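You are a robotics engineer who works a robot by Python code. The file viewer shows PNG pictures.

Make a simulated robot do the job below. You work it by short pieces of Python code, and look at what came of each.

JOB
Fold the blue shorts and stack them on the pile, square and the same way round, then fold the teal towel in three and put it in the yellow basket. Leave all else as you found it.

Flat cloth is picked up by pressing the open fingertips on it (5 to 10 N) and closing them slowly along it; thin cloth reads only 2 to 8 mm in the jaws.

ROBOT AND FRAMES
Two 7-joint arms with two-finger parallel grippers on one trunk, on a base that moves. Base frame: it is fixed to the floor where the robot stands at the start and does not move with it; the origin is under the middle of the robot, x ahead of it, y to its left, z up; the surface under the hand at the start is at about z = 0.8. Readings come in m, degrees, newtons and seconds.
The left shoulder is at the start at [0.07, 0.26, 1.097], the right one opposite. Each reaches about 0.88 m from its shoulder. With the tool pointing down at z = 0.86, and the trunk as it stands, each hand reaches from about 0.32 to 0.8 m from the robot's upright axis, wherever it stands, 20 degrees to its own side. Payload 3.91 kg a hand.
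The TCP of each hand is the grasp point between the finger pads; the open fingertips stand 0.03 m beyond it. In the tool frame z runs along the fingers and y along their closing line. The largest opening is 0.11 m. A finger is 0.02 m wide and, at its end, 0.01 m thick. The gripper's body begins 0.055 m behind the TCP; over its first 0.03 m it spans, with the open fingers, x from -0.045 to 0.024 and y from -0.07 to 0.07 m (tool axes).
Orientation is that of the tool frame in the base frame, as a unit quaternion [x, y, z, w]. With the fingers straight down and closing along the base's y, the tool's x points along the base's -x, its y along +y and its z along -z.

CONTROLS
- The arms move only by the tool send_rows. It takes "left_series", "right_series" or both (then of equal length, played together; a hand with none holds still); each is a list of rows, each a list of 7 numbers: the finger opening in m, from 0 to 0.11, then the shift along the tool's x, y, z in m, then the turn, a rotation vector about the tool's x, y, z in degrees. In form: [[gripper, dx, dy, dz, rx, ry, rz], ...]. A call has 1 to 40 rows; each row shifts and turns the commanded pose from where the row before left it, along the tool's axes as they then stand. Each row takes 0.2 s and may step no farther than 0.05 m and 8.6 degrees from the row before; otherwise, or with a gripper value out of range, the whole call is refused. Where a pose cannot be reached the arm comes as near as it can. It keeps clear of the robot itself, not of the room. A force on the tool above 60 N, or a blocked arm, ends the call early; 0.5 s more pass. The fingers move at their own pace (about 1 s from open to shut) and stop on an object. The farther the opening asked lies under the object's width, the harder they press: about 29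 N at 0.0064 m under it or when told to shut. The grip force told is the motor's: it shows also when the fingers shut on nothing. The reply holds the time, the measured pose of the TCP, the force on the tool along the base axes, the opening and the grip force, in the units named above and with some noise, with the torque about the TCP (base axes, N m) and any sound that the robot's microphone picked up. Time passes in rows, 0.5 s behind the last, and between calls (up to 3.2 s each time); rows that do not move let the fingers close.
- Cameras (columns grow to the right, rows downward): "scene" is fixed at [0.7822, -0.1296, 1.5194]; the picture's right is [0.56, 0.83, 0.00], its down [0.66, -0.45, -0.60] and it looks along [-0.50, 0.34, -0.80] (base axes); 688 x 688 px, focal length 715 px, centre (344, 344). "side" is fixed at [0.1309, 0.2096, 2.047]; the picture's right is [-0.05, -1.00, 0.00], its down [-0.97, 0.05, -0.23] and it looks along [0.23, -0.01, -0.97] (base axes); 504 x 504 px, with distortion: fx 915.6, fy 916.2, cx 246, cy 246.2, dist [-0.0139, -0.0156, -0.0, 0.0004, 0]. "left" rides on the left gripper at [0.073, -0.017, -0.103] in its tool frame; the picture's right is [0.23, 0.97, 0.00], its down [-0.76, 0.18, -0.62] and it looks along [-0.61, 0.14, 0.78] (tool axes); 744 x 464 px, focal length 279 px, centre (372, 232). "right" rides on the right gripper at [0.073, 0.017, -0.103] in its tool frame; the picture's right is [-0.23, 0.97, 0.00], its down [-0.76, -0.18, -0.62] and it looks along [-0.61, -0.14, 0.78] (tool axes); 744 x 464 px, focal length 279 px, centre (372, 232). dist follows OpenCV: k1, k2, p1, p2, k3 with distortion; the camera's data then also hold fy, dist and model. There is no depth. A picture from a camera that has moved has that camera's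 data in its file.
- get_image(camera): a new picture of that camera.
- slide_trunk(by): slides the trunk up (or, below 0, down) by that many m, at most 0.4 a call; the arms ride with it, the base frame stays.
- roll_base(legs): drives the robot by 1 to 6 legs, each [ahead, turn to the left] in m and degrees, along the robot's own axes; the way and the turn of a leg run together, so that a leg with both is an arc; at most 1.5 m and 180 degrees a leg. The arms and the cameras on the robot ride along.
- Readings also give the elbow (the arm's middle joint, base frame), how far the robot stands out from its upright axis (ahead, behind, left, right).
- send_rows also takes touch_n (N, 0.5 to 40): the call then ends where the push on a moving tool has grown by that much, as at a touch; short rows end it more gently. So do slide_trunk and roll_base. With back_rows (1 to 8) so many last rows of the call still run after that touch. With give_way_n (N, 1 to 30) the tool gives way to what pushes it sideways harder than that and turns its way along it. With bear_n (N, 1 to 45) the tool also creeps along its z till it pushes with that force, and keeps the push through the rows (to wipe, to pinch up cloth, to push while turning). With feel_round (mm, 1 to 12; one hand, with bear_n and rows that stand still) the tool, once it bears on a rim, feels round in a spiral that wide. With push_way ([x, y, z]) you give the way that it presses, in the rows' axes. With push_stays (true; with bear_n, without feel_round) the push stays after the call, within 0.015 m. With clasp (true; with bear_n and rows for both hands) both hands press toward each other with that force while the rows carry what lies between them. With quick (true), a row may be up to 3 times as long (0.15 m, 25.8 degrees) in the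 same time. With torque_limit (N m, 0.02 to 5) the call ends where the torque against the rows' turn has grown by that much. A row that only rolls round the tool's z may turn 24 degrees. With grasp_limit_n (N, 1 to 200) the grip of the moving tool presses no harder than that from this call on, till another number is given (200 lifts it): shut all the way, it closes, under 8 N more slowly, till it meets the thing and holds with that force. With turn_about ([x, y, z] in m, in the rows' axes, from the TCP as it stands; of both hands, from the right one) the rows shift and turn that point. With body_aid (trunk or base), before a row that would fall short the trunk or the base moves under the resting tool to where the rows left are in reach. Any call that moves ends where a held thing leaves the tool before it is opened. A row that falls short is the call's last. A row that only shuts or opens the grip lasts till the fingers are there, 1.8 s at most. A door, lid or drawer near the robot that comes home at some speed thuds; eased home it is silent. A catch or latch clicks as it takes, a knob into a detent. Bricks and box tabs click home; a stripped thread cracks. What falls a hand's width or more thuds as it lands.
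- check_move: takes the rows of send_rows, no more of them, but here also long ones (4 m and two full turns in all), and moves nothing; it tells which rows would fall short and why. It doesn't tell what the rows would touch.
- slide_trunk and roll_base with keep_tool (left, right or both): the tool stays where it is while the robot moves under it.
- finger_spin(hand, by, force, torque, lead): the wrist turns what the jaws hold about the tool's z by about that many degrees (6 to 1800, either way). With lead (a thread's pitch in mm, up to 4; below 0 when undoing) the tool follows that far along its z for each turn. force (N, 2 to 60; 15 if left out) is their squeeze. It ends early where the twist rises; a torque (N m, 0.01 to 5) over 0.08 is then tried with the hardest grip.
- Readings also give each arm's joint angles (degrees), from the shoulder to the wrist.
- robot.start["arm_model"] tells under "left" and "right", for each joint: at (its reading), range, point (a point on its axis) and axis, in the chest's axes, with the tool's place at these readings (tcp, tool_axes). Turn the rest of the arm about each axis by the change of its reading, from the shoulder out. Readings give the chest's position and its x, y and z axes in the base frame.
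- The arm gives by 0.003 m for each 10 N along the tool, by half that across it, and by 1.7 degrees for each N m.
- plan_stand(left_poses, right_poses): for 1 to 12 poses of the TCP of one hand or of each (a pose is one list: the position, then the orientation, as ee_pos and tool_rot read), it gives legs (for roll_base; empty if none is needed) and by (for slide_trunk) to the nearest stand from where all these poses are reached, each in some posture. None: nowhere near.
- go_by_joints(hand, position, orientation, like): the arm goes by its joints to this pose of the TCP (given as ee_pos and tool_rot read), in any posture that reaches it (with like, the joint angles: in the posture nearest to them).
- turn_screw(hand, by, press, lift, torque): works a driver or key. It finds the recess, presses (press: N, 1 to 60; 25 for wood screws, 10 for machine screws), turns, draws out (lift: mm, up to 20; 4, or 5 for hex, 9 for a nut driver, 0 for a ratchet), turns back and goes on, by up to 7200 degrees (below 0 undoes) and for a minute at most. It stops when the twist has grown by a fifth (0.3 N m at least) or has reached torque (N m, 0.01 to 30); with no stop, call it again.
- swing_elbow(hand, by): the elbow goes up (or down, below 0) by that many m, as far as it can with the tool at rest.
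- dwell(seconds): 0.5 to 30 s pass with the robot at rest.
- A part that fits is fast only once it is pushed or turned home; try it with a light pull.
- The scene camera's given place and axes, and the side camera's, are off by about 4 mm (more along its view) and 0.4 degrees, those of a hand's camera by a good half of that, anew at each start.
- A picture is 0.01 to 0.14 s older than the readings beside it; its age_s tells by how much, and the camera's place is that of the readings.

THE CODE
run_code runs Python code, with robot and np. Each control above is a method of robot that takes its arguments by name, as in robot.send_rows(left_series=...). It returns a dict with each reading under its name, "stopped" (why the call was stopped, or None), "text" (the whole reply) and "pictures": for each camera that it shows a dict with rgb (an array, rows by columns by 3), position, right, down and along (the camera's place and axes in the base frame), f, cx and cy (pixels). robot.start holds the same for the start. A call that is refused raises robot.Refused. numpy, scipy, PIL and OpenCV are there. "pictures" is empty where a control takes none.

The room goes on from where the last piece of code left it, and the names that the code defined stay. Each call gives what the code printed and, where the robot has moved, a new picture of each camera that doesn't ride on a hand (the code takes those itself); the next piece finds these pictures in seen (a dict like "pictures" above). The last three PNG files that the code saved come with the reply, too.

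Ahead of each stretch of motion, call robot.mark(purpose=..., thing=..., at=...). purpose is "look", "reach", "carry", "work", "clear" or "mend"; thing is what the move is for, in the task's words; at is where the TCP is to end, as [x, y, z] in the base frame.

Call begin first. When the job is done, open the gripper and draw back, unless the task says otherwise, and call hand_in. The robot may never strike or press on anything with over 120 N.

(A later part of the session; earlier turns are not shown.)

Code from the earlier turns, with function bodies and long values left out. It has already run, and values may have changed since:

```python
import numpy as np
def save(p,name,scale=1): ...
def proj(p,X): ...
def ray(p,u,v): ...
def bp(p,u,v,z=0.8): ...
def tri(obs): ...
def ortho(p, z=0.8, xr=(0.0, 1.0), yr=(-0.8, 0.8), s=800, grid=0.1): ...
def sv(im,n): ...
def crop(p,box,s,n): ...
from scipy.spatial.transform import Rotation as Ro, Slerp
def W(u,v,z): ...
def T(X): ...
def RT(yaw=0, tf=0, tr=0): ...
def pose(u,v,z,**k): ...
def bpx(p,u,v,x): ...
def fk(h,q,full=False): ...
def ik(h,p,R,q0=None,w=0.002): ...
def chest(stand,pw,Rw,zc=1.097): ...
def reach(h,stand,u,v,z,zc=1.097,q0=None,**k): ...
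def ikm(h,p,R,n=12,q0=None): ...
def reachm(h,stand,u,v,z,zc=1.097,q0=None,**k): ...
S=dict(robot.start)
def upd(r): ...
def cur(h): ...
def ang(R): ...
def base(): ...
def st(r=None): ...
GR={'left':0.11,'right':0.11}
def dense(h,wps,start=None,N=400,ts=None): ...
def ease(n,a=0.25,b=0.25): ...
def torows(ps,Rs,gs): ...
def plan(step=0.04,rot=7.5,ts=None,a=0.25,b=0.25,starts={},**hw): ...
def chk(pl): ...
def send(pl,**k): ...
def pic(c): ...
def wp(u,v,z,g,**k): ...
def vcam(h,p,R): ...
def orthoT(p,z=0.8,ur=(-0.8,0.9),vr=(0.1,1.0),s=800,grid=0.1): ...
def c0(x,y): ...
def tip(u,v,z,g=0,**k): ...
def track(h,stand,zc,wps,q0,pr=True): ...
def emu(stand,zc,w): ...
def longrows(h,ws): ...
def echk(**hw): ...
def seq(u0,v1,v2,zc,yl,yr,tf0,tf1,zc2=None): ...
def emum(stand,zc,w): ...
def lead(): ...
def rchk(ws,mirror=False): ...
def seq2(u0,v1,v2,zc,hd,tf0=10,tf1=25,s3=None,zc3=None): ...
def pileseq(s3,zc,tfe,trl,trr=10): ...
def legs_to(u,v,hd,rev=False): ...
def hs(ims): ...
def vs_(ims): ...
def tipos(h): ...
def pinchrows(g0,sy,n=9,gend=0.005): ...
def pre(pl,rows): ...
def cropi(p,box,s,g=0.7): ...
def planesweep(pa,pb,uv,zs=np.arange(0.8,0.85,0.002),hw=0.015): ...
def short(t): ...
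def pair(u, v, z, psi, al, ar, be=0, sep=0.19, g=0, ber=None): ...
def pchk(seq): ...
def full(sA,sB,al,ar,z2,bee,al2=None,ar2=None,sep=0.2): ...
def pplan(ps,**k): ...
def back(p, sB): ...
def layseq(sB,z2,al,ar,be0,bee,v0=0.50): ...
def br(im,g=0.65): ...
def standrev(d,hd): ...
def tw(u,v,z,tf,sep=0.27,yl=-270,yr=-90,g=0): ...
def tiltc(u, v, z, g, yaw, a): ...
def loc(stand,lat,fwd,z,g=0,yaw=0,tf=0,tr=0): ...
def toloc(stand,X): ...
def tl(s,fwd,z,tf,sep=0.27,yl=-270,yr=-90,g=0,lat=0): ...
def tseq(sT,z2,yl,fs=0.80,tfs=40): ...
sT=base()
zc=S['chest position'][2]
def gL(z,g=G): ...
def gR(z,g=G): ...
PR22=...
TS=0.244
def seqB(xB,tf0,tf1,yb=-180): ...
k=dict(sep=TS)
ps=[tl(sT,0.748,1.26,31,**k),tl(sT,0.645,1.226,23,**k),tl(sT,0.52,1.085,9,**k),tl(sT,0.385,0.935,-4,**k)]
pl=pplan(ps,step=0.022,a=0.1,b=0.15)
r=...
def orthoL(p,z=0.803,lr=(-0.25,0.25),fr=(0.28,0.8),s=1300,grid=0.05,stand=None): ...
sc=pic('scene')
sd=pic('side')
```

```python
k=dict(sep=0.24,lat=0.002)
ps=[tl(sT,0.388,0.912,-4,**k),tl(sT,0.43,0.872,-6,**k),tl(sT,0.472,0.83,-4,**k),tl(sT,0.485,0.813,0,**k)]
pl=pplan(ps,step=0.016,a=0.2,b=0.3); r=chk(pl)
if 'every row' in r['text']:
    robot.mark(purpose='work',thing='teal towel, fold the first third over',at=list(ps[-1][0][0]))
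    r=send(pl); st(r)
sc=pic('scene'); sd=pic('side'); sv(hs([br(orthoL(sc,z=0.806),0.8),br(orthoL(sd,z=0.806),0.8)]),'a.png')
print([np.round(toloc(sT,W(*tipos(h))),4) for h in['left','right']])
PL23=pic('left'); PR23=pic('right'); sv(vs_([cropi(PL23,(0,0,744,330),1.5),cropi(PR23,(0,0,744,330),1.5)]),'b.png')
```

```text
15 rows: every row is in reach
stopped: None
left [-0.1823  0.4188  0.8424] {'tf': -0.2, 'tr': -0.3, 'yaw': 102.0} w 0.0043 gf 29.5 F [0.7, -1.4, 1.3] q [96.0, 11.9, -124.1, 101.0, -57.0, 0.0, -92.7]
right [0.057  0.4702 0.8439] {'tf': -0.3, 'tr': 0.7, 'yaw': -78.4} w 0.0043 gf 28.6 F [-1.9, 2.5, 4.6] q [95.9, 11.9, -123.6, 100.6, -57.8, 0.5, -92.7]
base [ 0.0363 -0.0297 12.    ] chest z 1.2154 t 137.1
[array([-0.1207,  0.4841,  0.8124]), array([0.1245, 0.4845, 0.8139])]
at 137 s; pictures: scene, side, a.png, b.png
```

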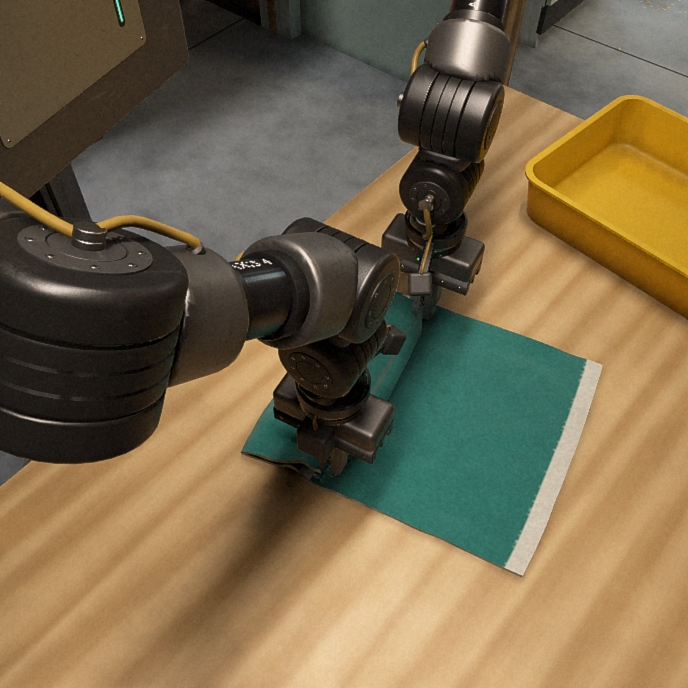

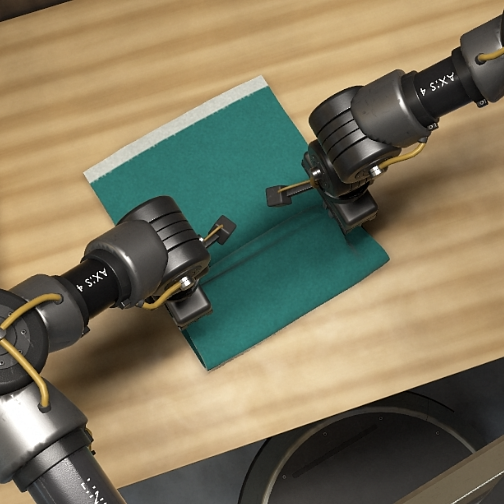

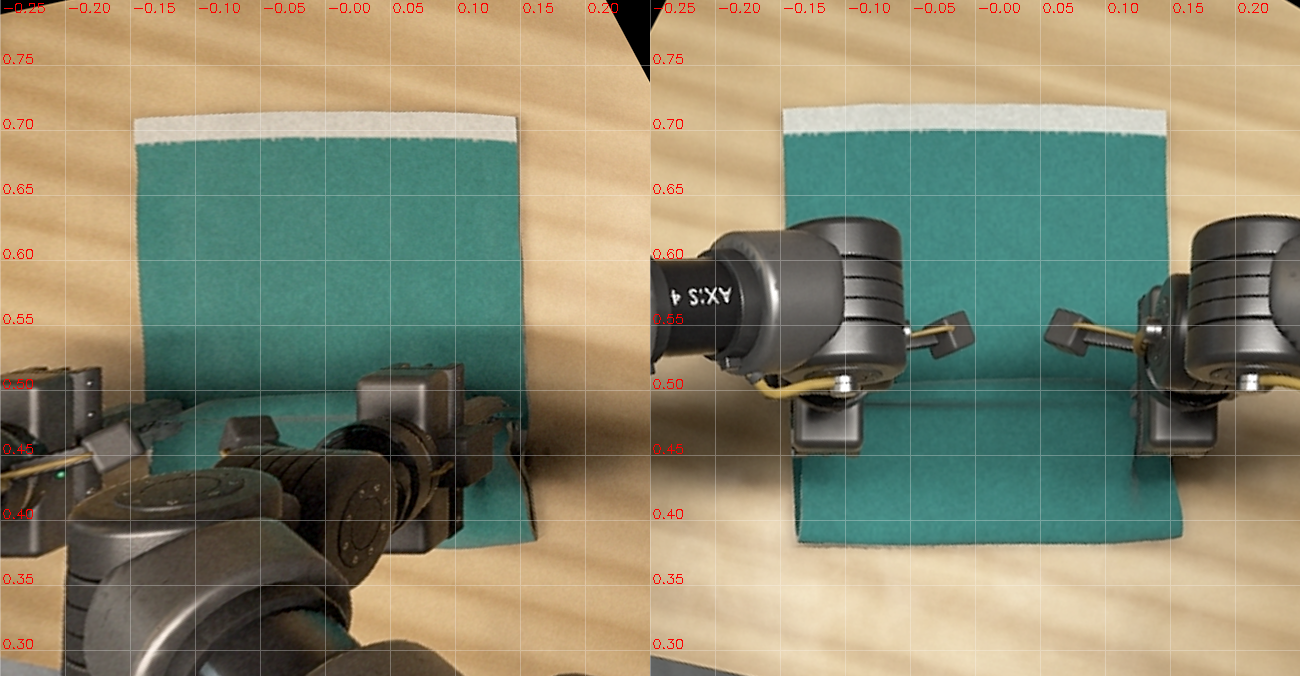

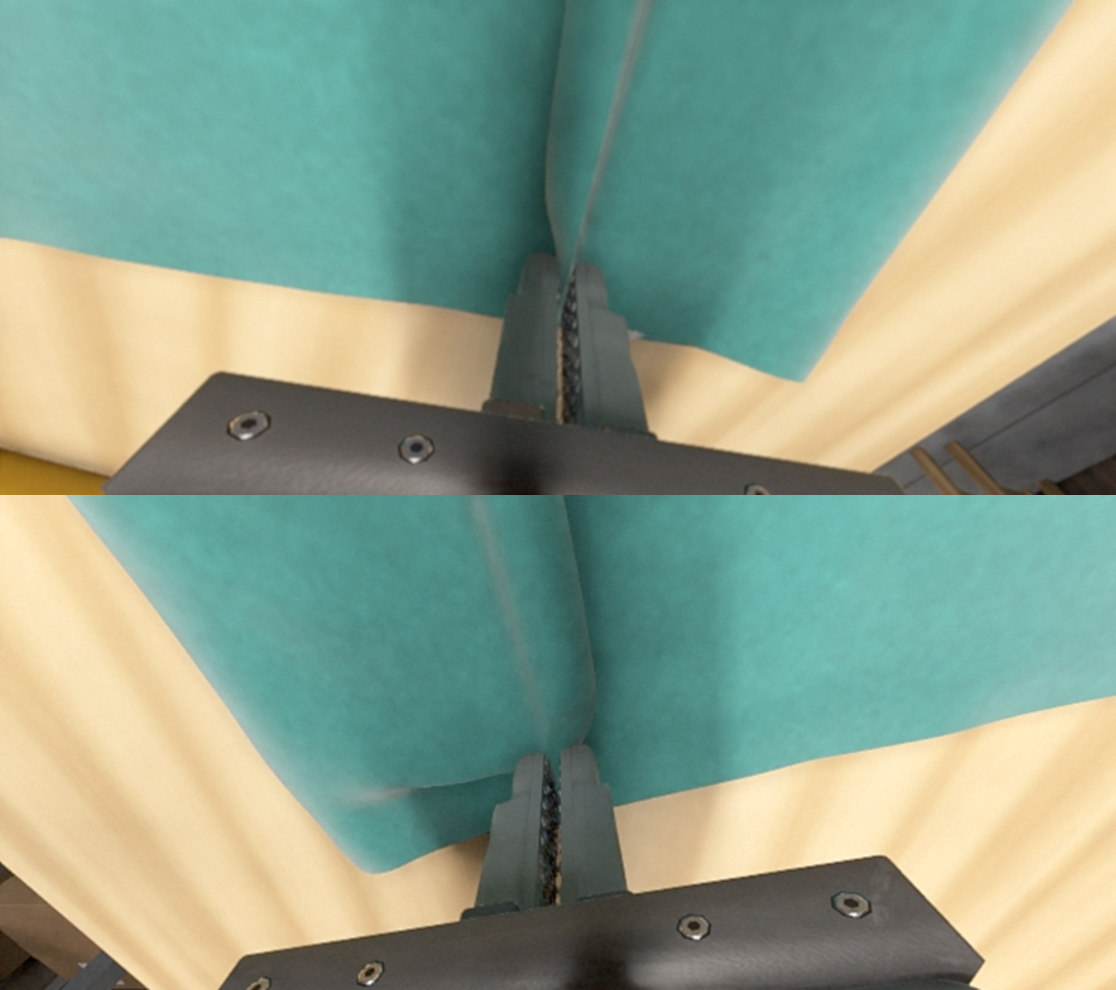

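```python
GR.update(left=0.004,right=0.004)
def tl2(fwd,z,g,tf=0,yl=-270,yr=-90,l=-0.1207,r_=0.1245,dz=0): return (loc(sT,l,fwd,z,g,yl,tf),loc(sT,r_,fwd,z+dz,g,yr,tf))
p1=pplan([tl2(0.510,0.8115,0.055,dz=0.002)],step=0.005,a=0.01,b=0.01)
GR.update(left=0.055,right=0.055)
e=tl2(0.510,0.8115,0.055,dz=0.002)
p2=pplan([tl2(0.515,0.84,0.055),tl2(0.58,0.90,0.05,3,-250,-110)],step=0.025,starts=dict(left=e[0][:2],right=e[1][:2]),a=0.2)
pl={k:p1[k]+p2[k] for k in p1}; r=chk(pl); print(np.round(np.array(pl['left_series'])[:8],4))
if 'every row' in r['text']:
    robot.mark(purpose='clear',thing='teal towel',at=list(tl2(0.58,0.90,0.05,3,-250,-110)[0][0]))
    r=send(pl); st(r)
sc=pic('scene'); sd=pic('side'); sv(hs([br(orthoL(sc,z=0.806),0.8),br(orthoL(sd,z=0.806),0.8)]),'a.png')
PL24=pic('left'); PR24=pic('right'); sv(vs_([cropi(PL24,(0,0,744,330),1.5),cropi(PR24,(0,0,744,330),1.5)]),'b.png')
```

```text
12 rows: every row is in reach
[[ 1.2500e-02 -0.0000e+00 -4.3000e-03  1.0000e-04  1.3300e-02  5.8900e-02
   6.4000e-03]
 [ 2.1000e-02 -0.0000e+00 -4.3000e-03  1.0000e-04  1.3300e-02  5.8900e-02
   6.4000e-03]
 [ 2.9500e-02 -0.0000e+00 -4.3000e-03  1.0000e-04  1.3300e-02  5.8900e-02
   6.4000e-03]
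 [ 3.8000e-02 -0.0000e+00 -4.3000e-03  1.0000e-04  1.3300e-02  5.8900e-02
   6.4000e-03]
 [ 4.6500e-02 -0.0000e+00 -4.3000e-03  1.0000e-04  1.3300e-02  5.8900e-02
   6.4000e-03]
 [ 5.5000e-02 -0.0000e+00 -4.3000e-03  1.0000e-04  1.3300e-02  5.8900e-02
   6.4000e-03]
 [ 5.5000e-02 -0.0000e+00 -2.0000e-03 -1.6000e-02  0.0000e+00  0.0000e+00
   0.0000e+00]
 [ 5.4400e-02  0.0000e+00 -6.7000e-03 -2.2200e-02  3.6320e-01  6.4000e-02
  -2.4456e+00]]
stopped: None
left [-0.2024  0.5116  0.9296] {'tf': 2.6, 'tr': -0.6, 'yaw': 121.9} w 0.0492 gf 0.1 F [-0.1, 0.0, 0.2] q [102.8, 10.8, -119.3, 85.0, -63.5, 12.2, -85.4]
right [0.039  0.5616 0.9294] {'tf': 3.5, 'tr': -0.8, 'yaw': -97.9} w 0.0492 gf 0.0 F [-0.1, 0.2, 0.1] q [102.7, 11.4, -118.8, 86.2, -63.6, 10.7, -85.0]
base [ 0.0363 -0.0297 12.    ] chest z 1.2154 t 140.2
at 140 s; pictures: scene, side, a.png, b.png
```

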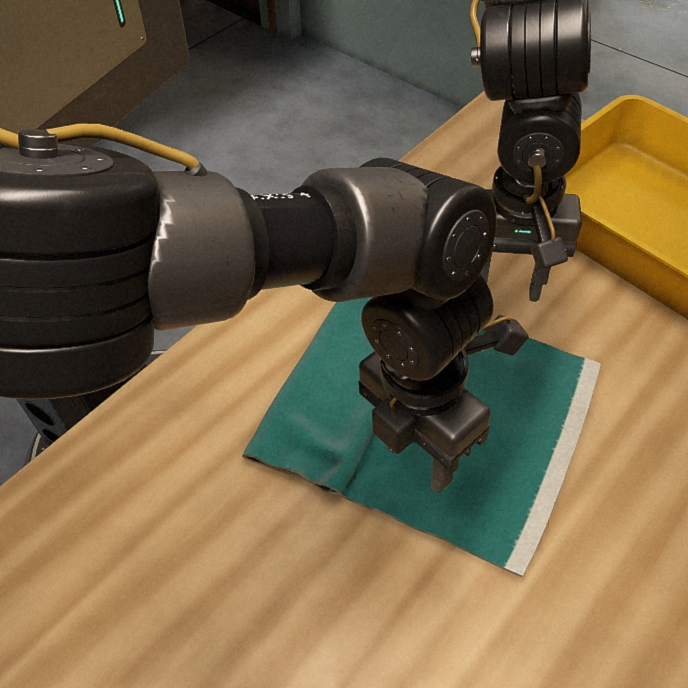

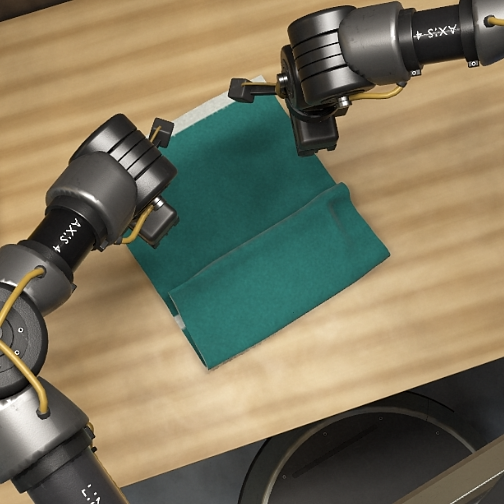

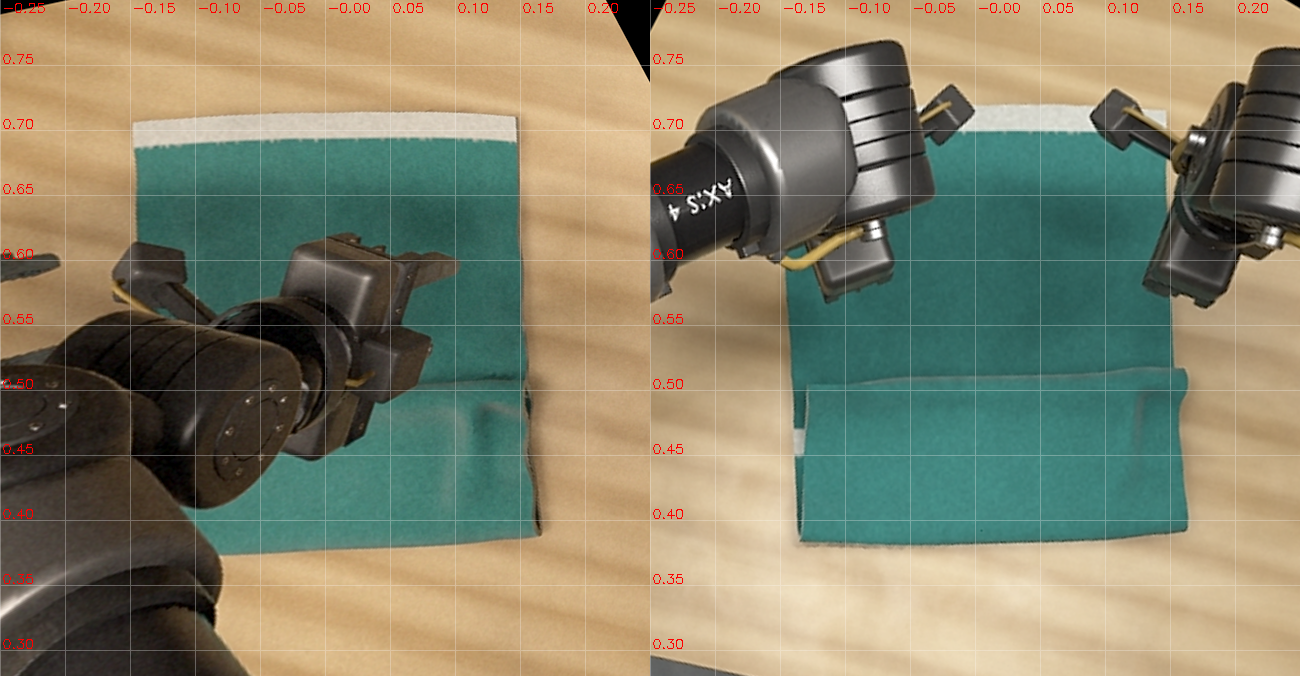

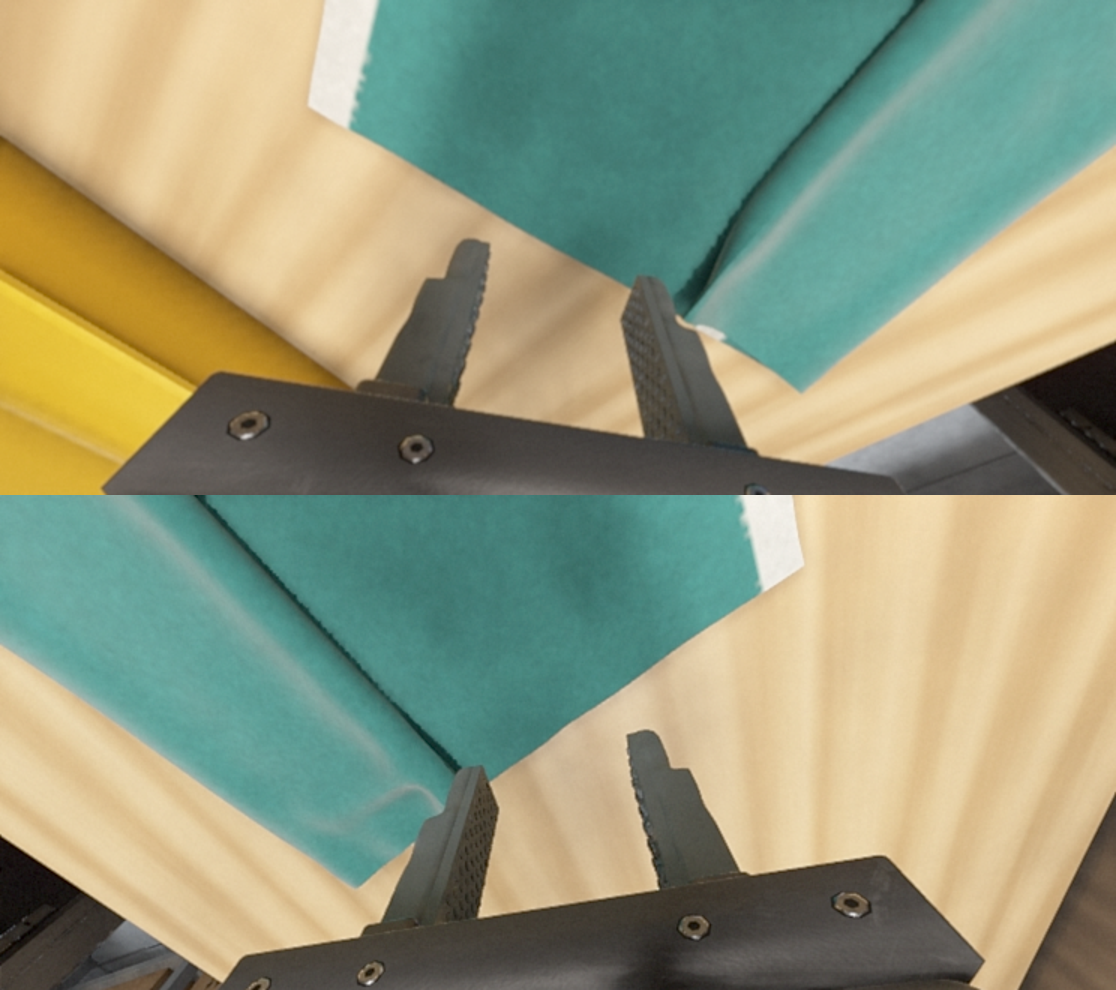

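```python
sv(cropi(sc,(230,410,400,530),7,0.6),'a.png')
sv(hs([cropi(PL24,(420,100,560,270),5,0.9),cropi(PR24,(200,110,340,280),5,0.9)]),'b.png')
sv(hs([cropi(sd,(150,270,240,380),7,0.7),cropi(sd,(310,165,400,275),7,0.7)]),'c.png')
```

```text
at 140 s; pictures: a.png, b.png, c.png
```

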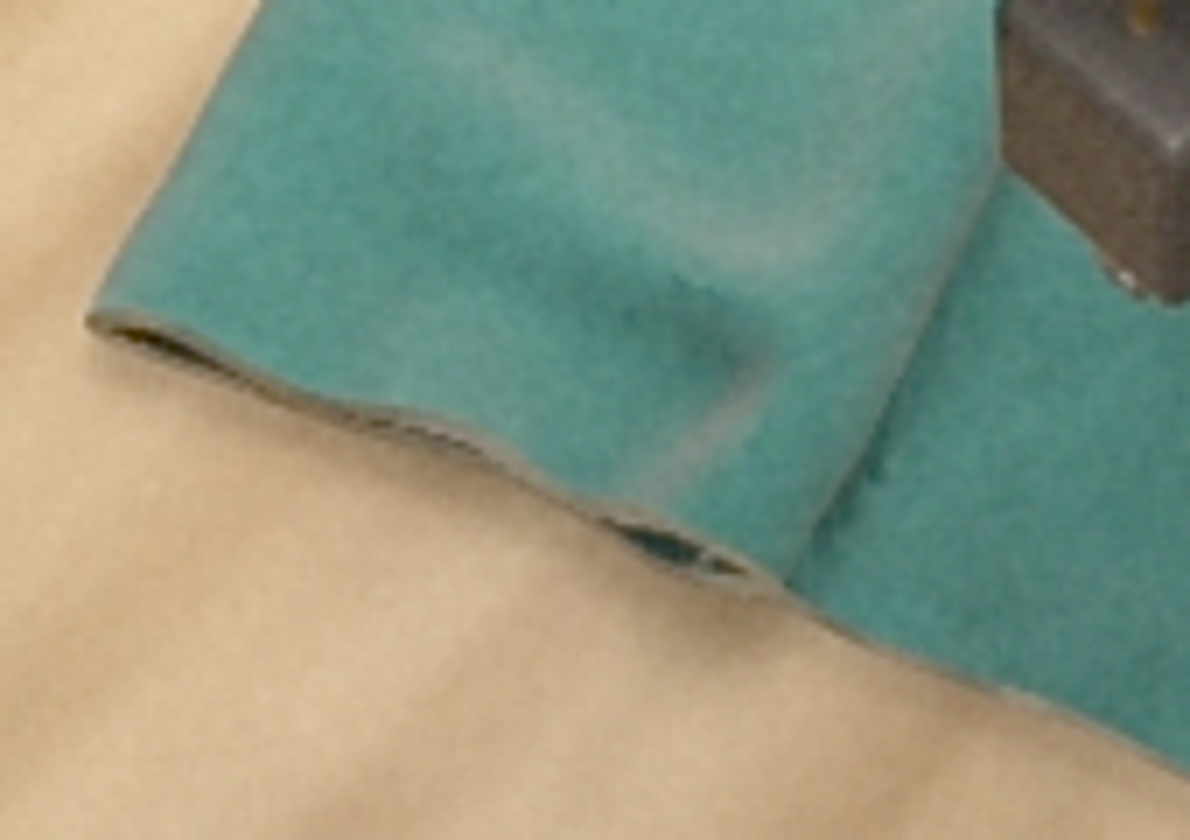

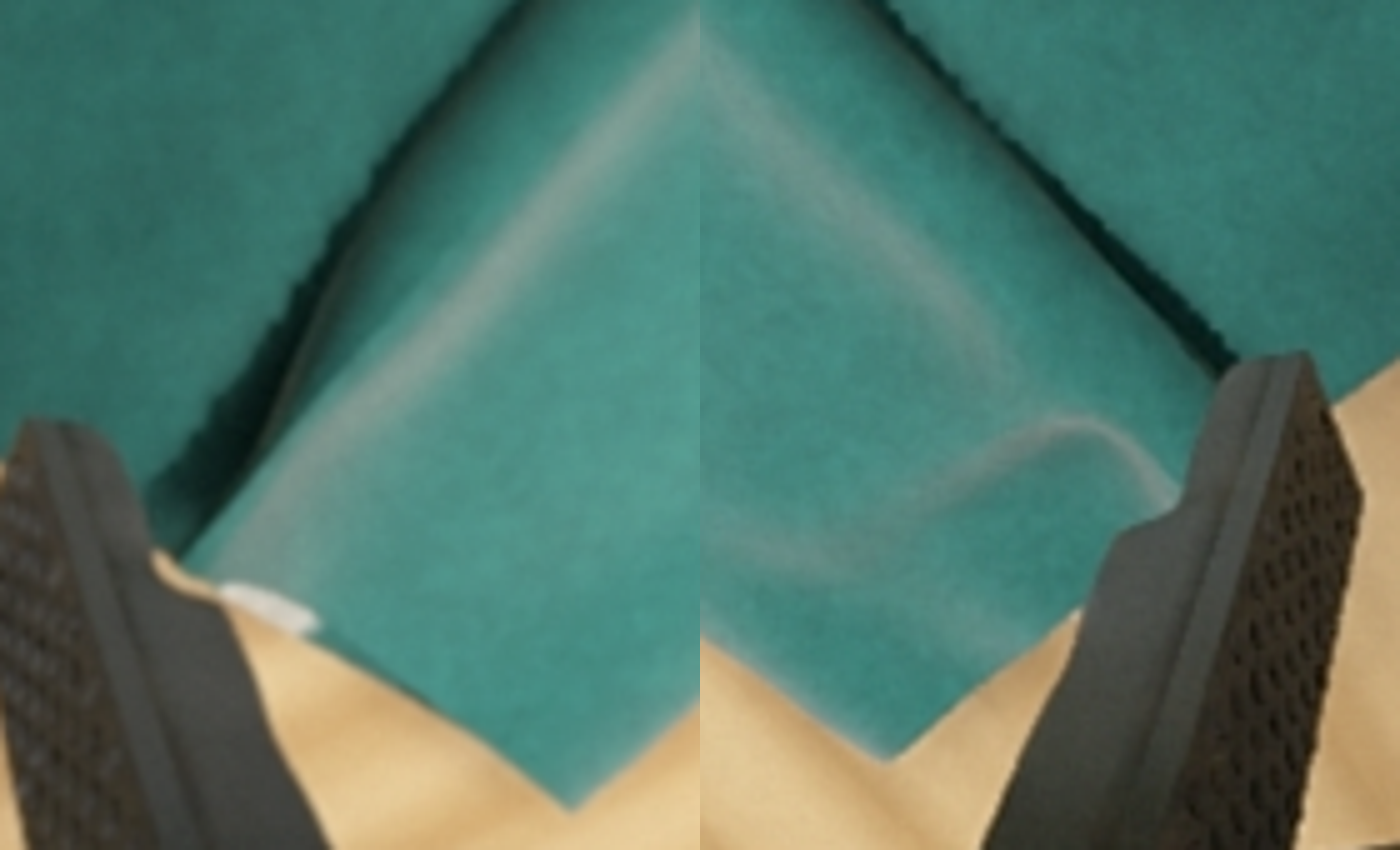

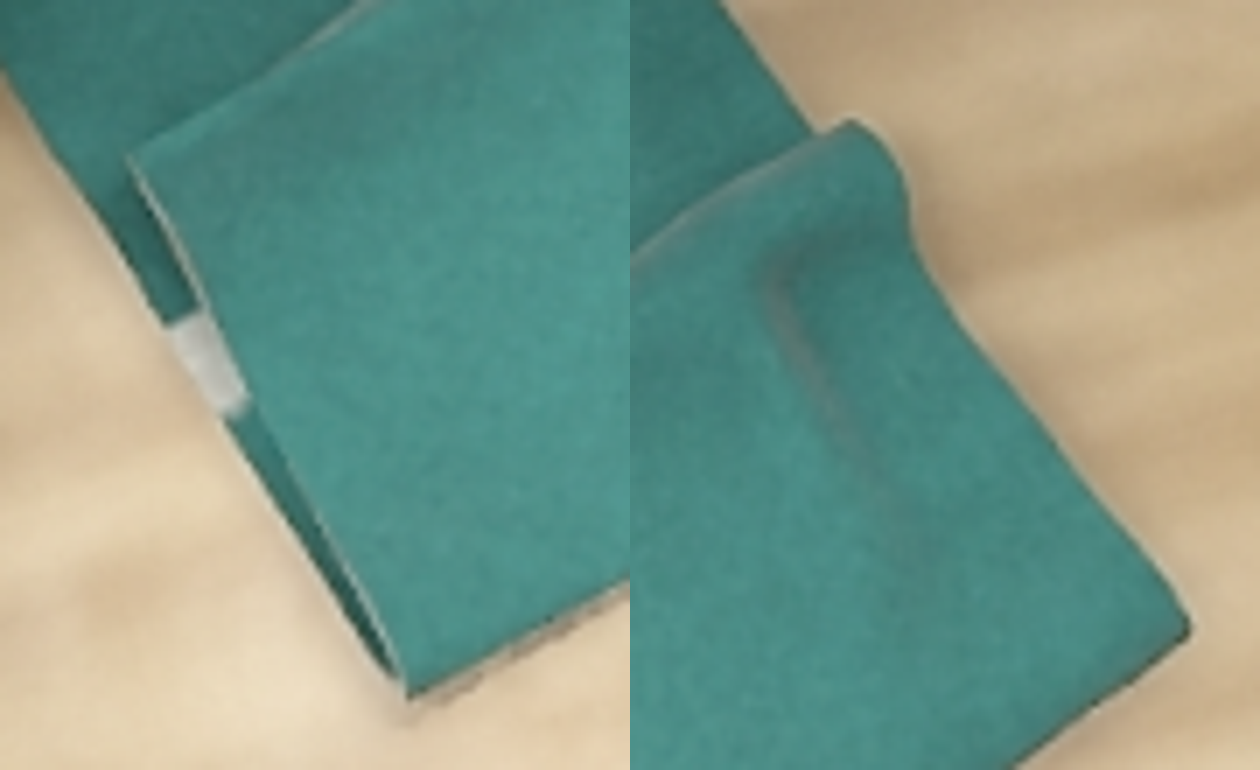

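```python
X,e=tri([(PL24,456,212),(sd,168.6,292.6)]); print(toloc(sT,X),e)
def tq(fl,fr,z,g,tf=0,yl=-270,yr=-90): return (loc(sT,-0.112,fl,z,g,yl,tf),loc(sT,0.136,fr,z,g,yr,tf))
ps=[tq(0.51,0.516,0.86,0.05,0,-265,-95),tq(0.492,0.498,0.825,0.05),tq(0.492,0.498,0.808,0.05)]
pl=pplan(ps,step=0.02,b=0.45); r=chk(pl)
if 'every row' in r['text']:
    robot.mark(purpose='mend',thing='teal towel, edge curled under',at=list(ps[-1][0][0]))
    r=send(pl); st(r); print([np.round(toloc(sT,W(*tipos(h))),4) for h in['left','right']])
    PL25=pic('left'); PR25=pic('right'); a=hs([cropi(PL25,(230,40,520,290),2.4,0.9),cropi(PR25,(230,40,520,290),2.4,0.9)])
    sv(a,'a.png')
```

```text
[-0.12895297  0.49554043  0.83942754] [array([ 0.1, -0. ]), array([-0., -0.])]
10 rows: every row is in reach
stopped: None
left [-0.1757  0.4283  0.8378] {'tf': 0.1, 'tr': -0.2, 'yaw': 102.0} w 0.0492 gf 0.1 F [0.4, 0.5, 1.4] q [95.3, 10.7, -123.9, 98.5, -56.9, 0.4, -93.5]
right [0.0655 0.4853 0.8377] {'tf': -0.1, 'tr': 0.1, 'yaw': -78.1} w 0.0492 gf 0.0 F [0.3, 0.1, 1.8] q [95.3, 13.4, -124.1, 98.5, -56.8, 0.7, -96.3]
base [ 0.0363 -0.0297 12.    ] chest z 1.2149 t 142.7
[array([-0.1123,  0.4922,  0.8078]), array([0.1356, 0.4976, 0.8077])]
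at 143 s; pictures: scene, side, a.png
```

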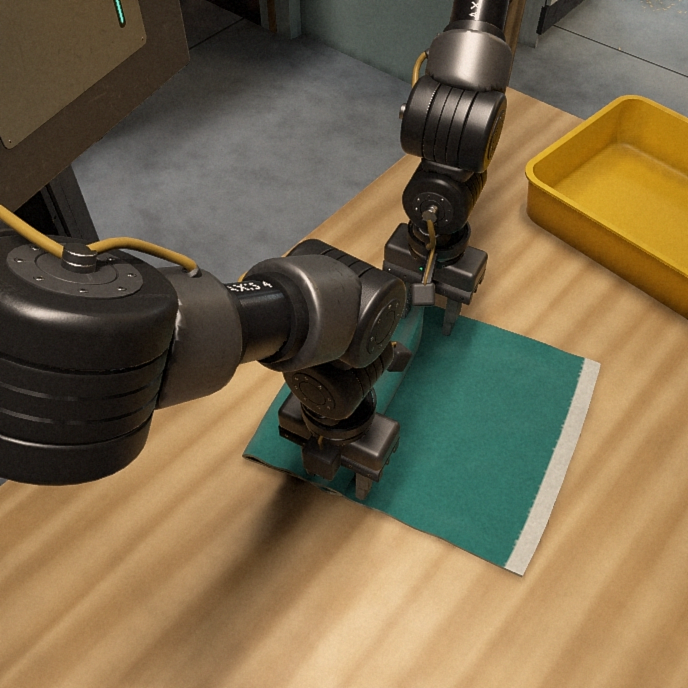

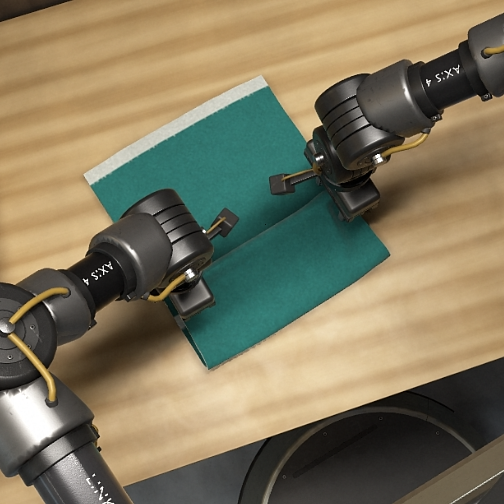

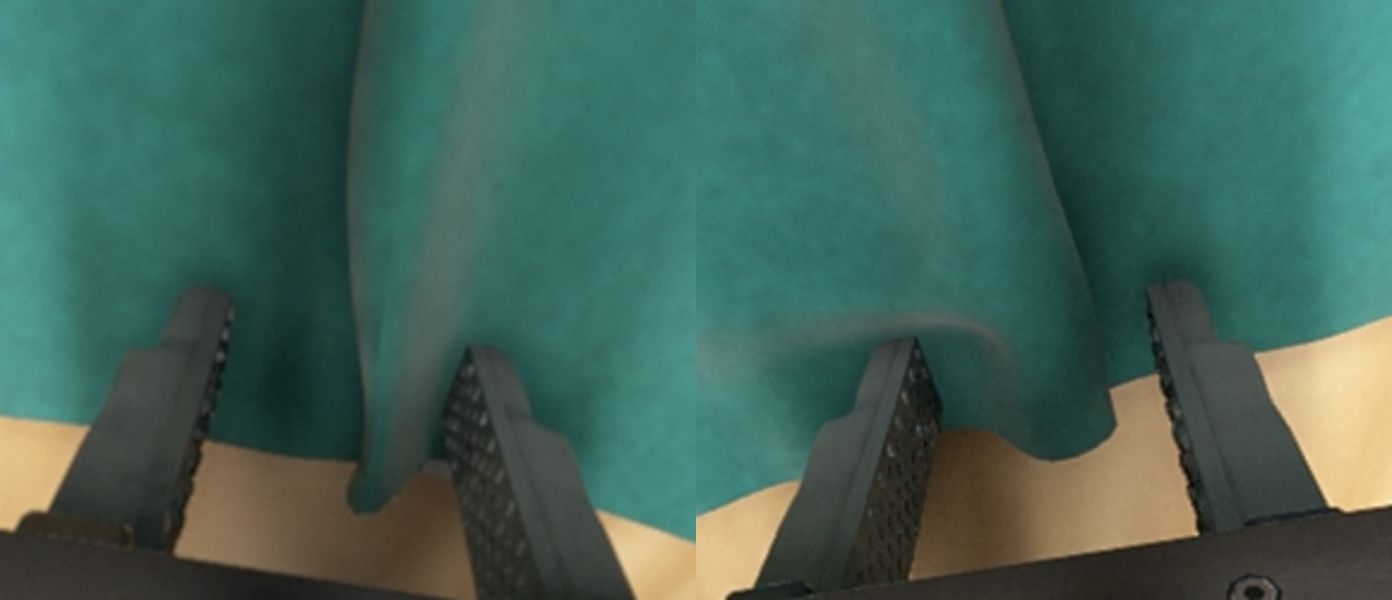

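```python
robot.mark(purpose='mend',thing='teal towel, edge curled under',at=list(tq(0.487,0.492,0.845,0,50)[0][0]))
r=send(dict(left_series=pinchrows(0.05,0.019,n=6,gend=0.008),right_series=pinchrows(0.05,-0.019,n=6,gend=0.008))); st(r)
if min(S['left_width'],S['right_width'])>0.003:
    pl=pplan([tq(0.472,0.478,0.828,0,12),tq(0.478,0.484,0.845,0,50)],step=0.02,rot=6); r=chk(pl)
    if 'every row' in r['text']:
        r=send(pl); st(r); print([np.round(toloc(sT,W(*tipos(h))),4) for h in['left','right']])
sc=pic('scene'); sd=pic('side')
PL26=pic('left'); PR26=pic('right'); sv(hs([cropi(PL26,(230,0,520,290),2.4,0.9),cropi(PR26,(230,0,520,290),2.4,0.9)]),'a.png')
sv(cropi(sc,(220,270,500,530),4,0.6),'b.png')
```

```text
stopped: None
left [-0.1717  0.4094  0.8376] {'tf': 0.1, 'tr': -0.2, 'yaw': 102.0} w 0.005 gf 28.2 F [-0.5, -0.1, 1.3] q [95.2, 11.1, -123.5, 102.7, -57.4, -1.9, -90.4]
right [0.0696 0.467  0.8384] {'tf': -0.2, 'tr': 0.2, 'yaw': -78.1} w 0.0084 gf 8.5 F [0.7, 0.6, 1.5] q [95.3, 14.1, -123.7, 102.7, -57.4, -1.5, -93.4]
base [ 0.0363 -0.0297 12.    ] chest z 1.2148 t 149.5
11 rows: every row is in reach
stopped: None
left [-0.1676  0.395   0.8644] {'tf': 44.7, 'tr': -8.5, 'yaw': 101.9} w 0.0048 gf 28.6 F [-0.1, 0.3, 0.4] q [96.2, -17.9, -146.4, 126.6, -84.0, -53.8, -18.7]
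right [0.0728 0.4508 0.8634] {'tf': 44.7, 'tr': -8.9, 'yaw': -77.9} w 0.0084 gf 9.2 F [0.2, 0.0, -0.6] q [95.3, -13.5, -146.6, 127.6, -84.7, -57.1, -20.8]
base [ 0.0363 -0.0297 12.    ] chest z 1.2151 t 152.4
[array([-0.1111,  0.4794,  0.8436]), array([0.1355, 0.484 , 0.8426])]
at 153 s; pictures: scene, side, a.png, b.png
```

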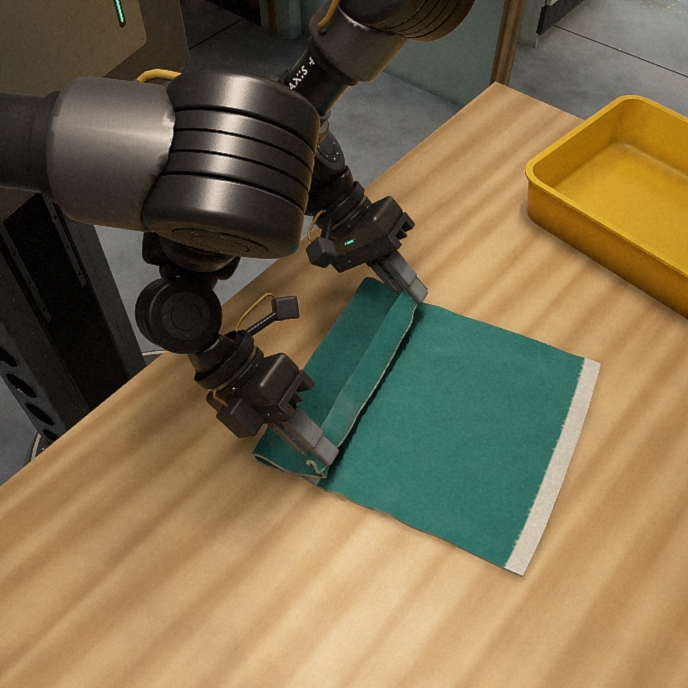

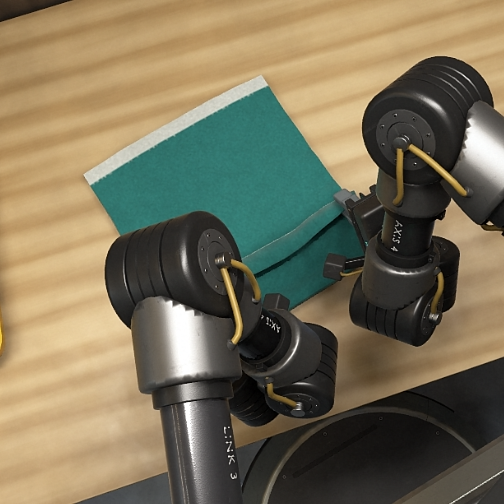

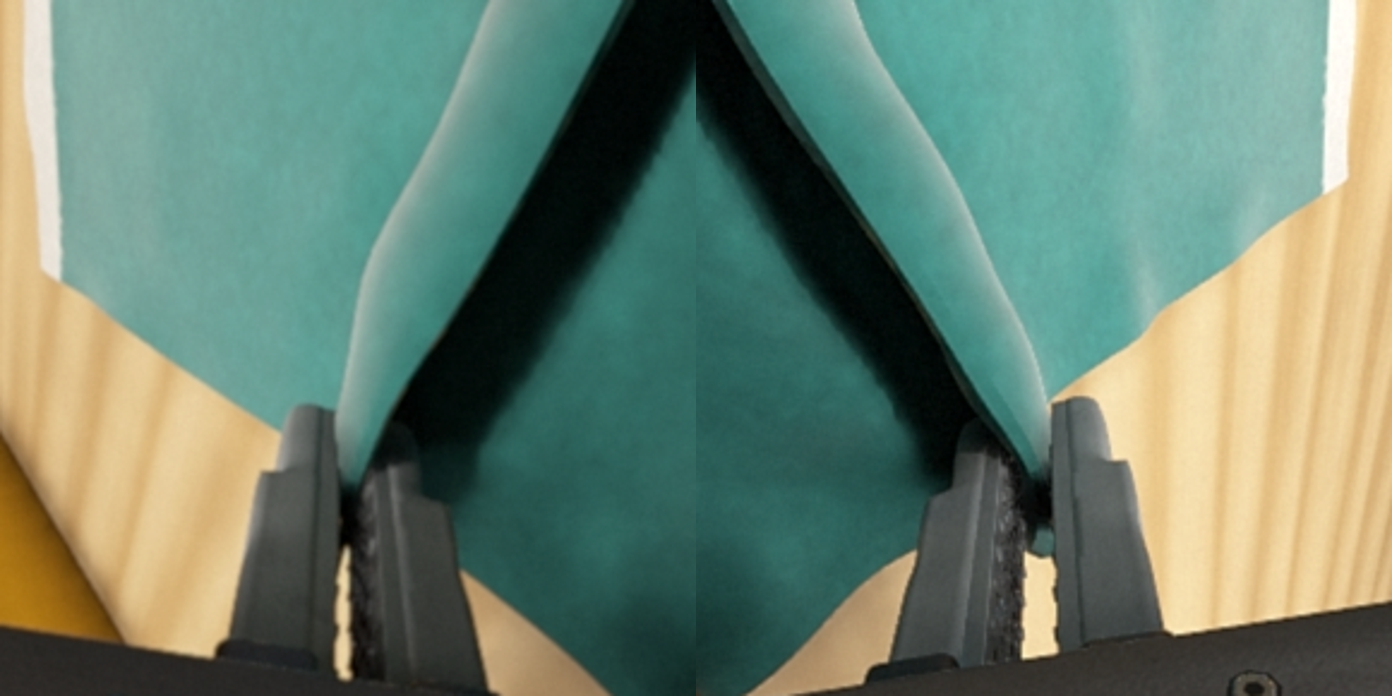

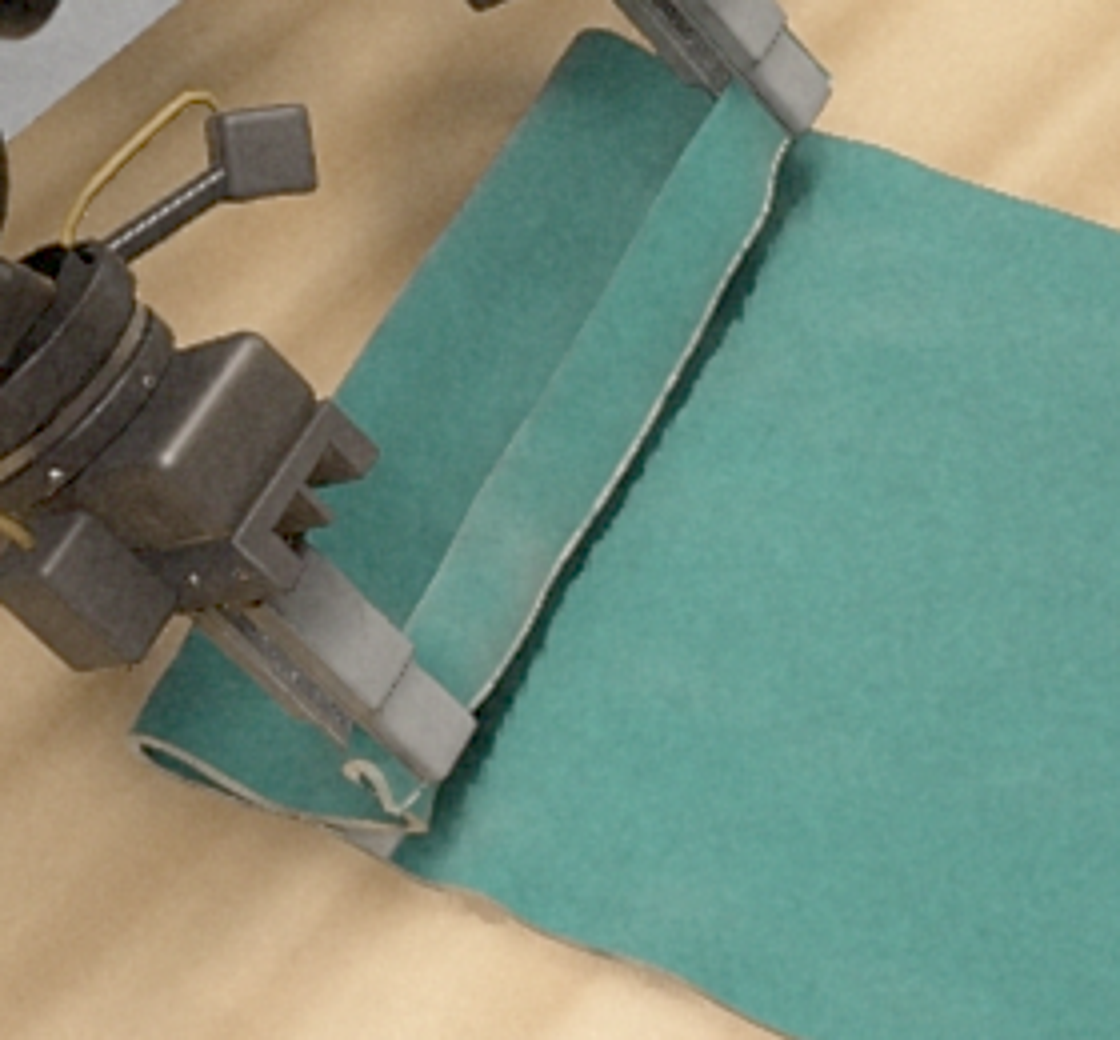

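```python
GR.update(left=0.04,right=0.04)
ps=[tq(0.472,0.477,0.872,0.045,36),tq(0.52,0.523,0.92,0.045,15,-255,-105),tq(0.60,0.60,0.92,0.045,5,-225,-135)]
pl=pre(pplan(ps,step=0.025,ts=[0,0.22,0.6,1]),[[0.02,0,0,0,0,0,0],[0.04,0,0,0,0,0,0]]); r=chk(pl)
if 'every row' in r['text']:
    robot.mark(purpose='clear',thing='teal towel',at=list(ps[-1][0][0]))
    r=send(pl); st(r)
else: GR.update(left=0,right=0)
sc=pic('scene'); sd=pic('side'); sv(hs([br(orthoL(sc,z=0.806),0.8),br(orthoL(sd,z=0.806),0.8)]),'a.png')
PL27=pic('left'); PR27=pic('right'); sv(vs_([cropi(PL27,(0,0,744,330),1.5),cropi(PR27,(0,0,744,330),1.5)]),'b.png')
```

```text
16 rows: every row is in reach
stopped: None
left [-0.1976  0.5312  0.9497] {'tf': 5.1, 'tr': -1.1, 'yaw': 146.9} w 0.0458 gf 0.0 F [-0.1, 0.0, 0.0] q [105.6, 8.7, -121.2, 82.8, -61.7, 13.8, -60.3]
right [0.0449 0.5834 0.9499] {'tf': 4.7, 'tr': -0.8, 'yaw': -123.0} w 0.0454 gf 0.0 F [0.0, 0.2, -0.1] q [105.4, 11.3, -120.8, 83.5, -62.6, 13.4, -62.3]
base [ 0.0363 -0.0297 12.    ] chest z 1.2152 t 157.1
at 157 s; pictures: scene, side, a.png, b.png
```

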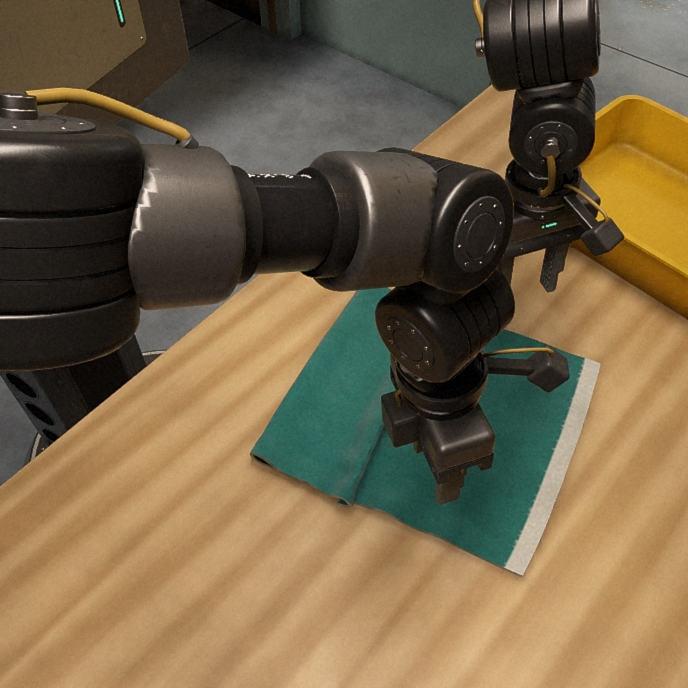

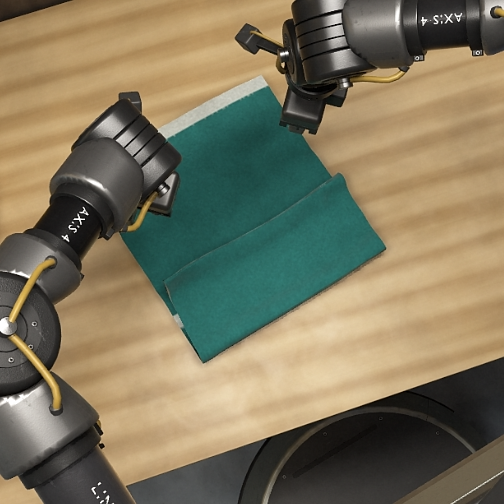

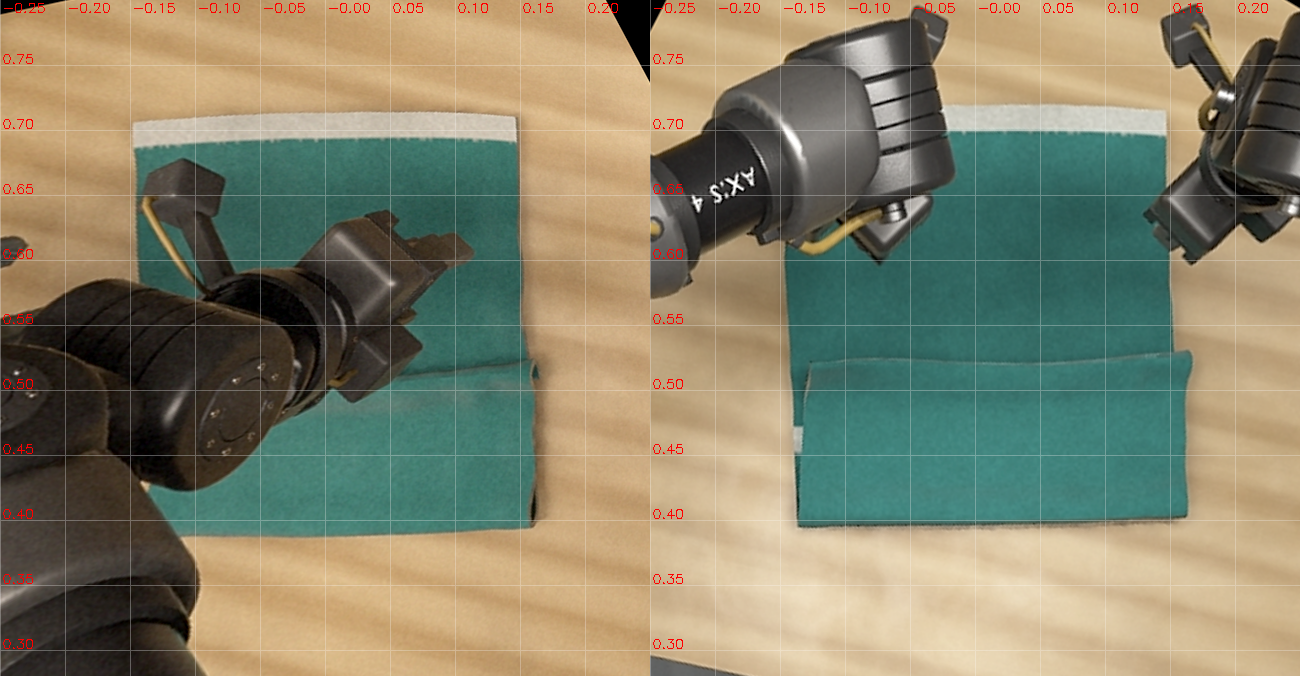

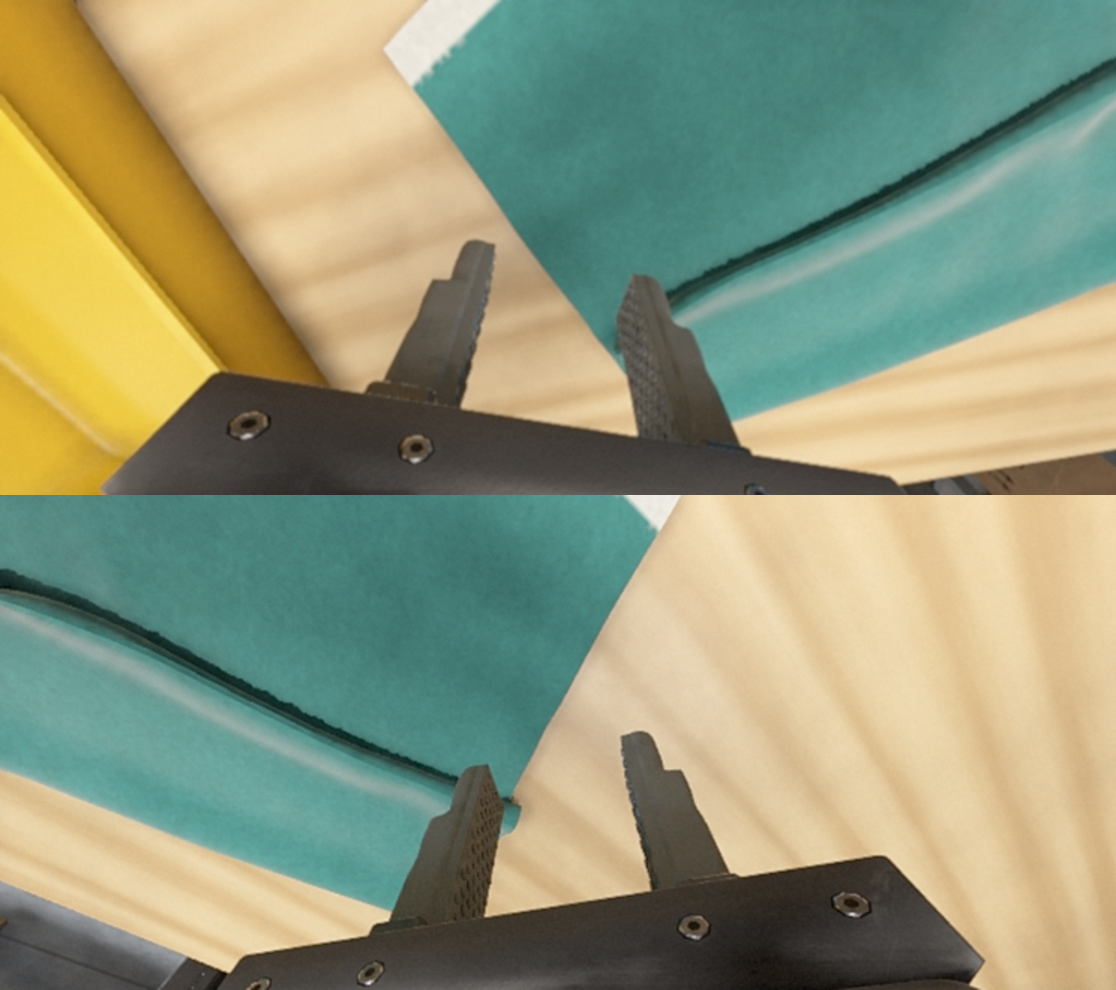

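```python
acc=lambda c,n=6:dict(pic(c),rgb=np.mean([pic(c)['rgb'].astype(float) for _ in range(n)],0).astype(np.uint8))
sc=acc('scene'); sd=acc('side'); PL27=acc('left'); PR27=acc('right')
sv(cropi(sc,(290,430,400,520),10,0.6),'a.png')
sv(vs_([cropi(PL27,(420,30,744,230),4,0.6),cropi(PR27,(40,40,364,240),4,0.6)]),'b.png')
sv(hs([cropi(sd,(145,260,235,370),7,0.7),cropi(sd,(300,155,390,265),7,0.7)]),'c.png')
```

```text
at 157 s; pictures: a.png, b.png, c.png
```

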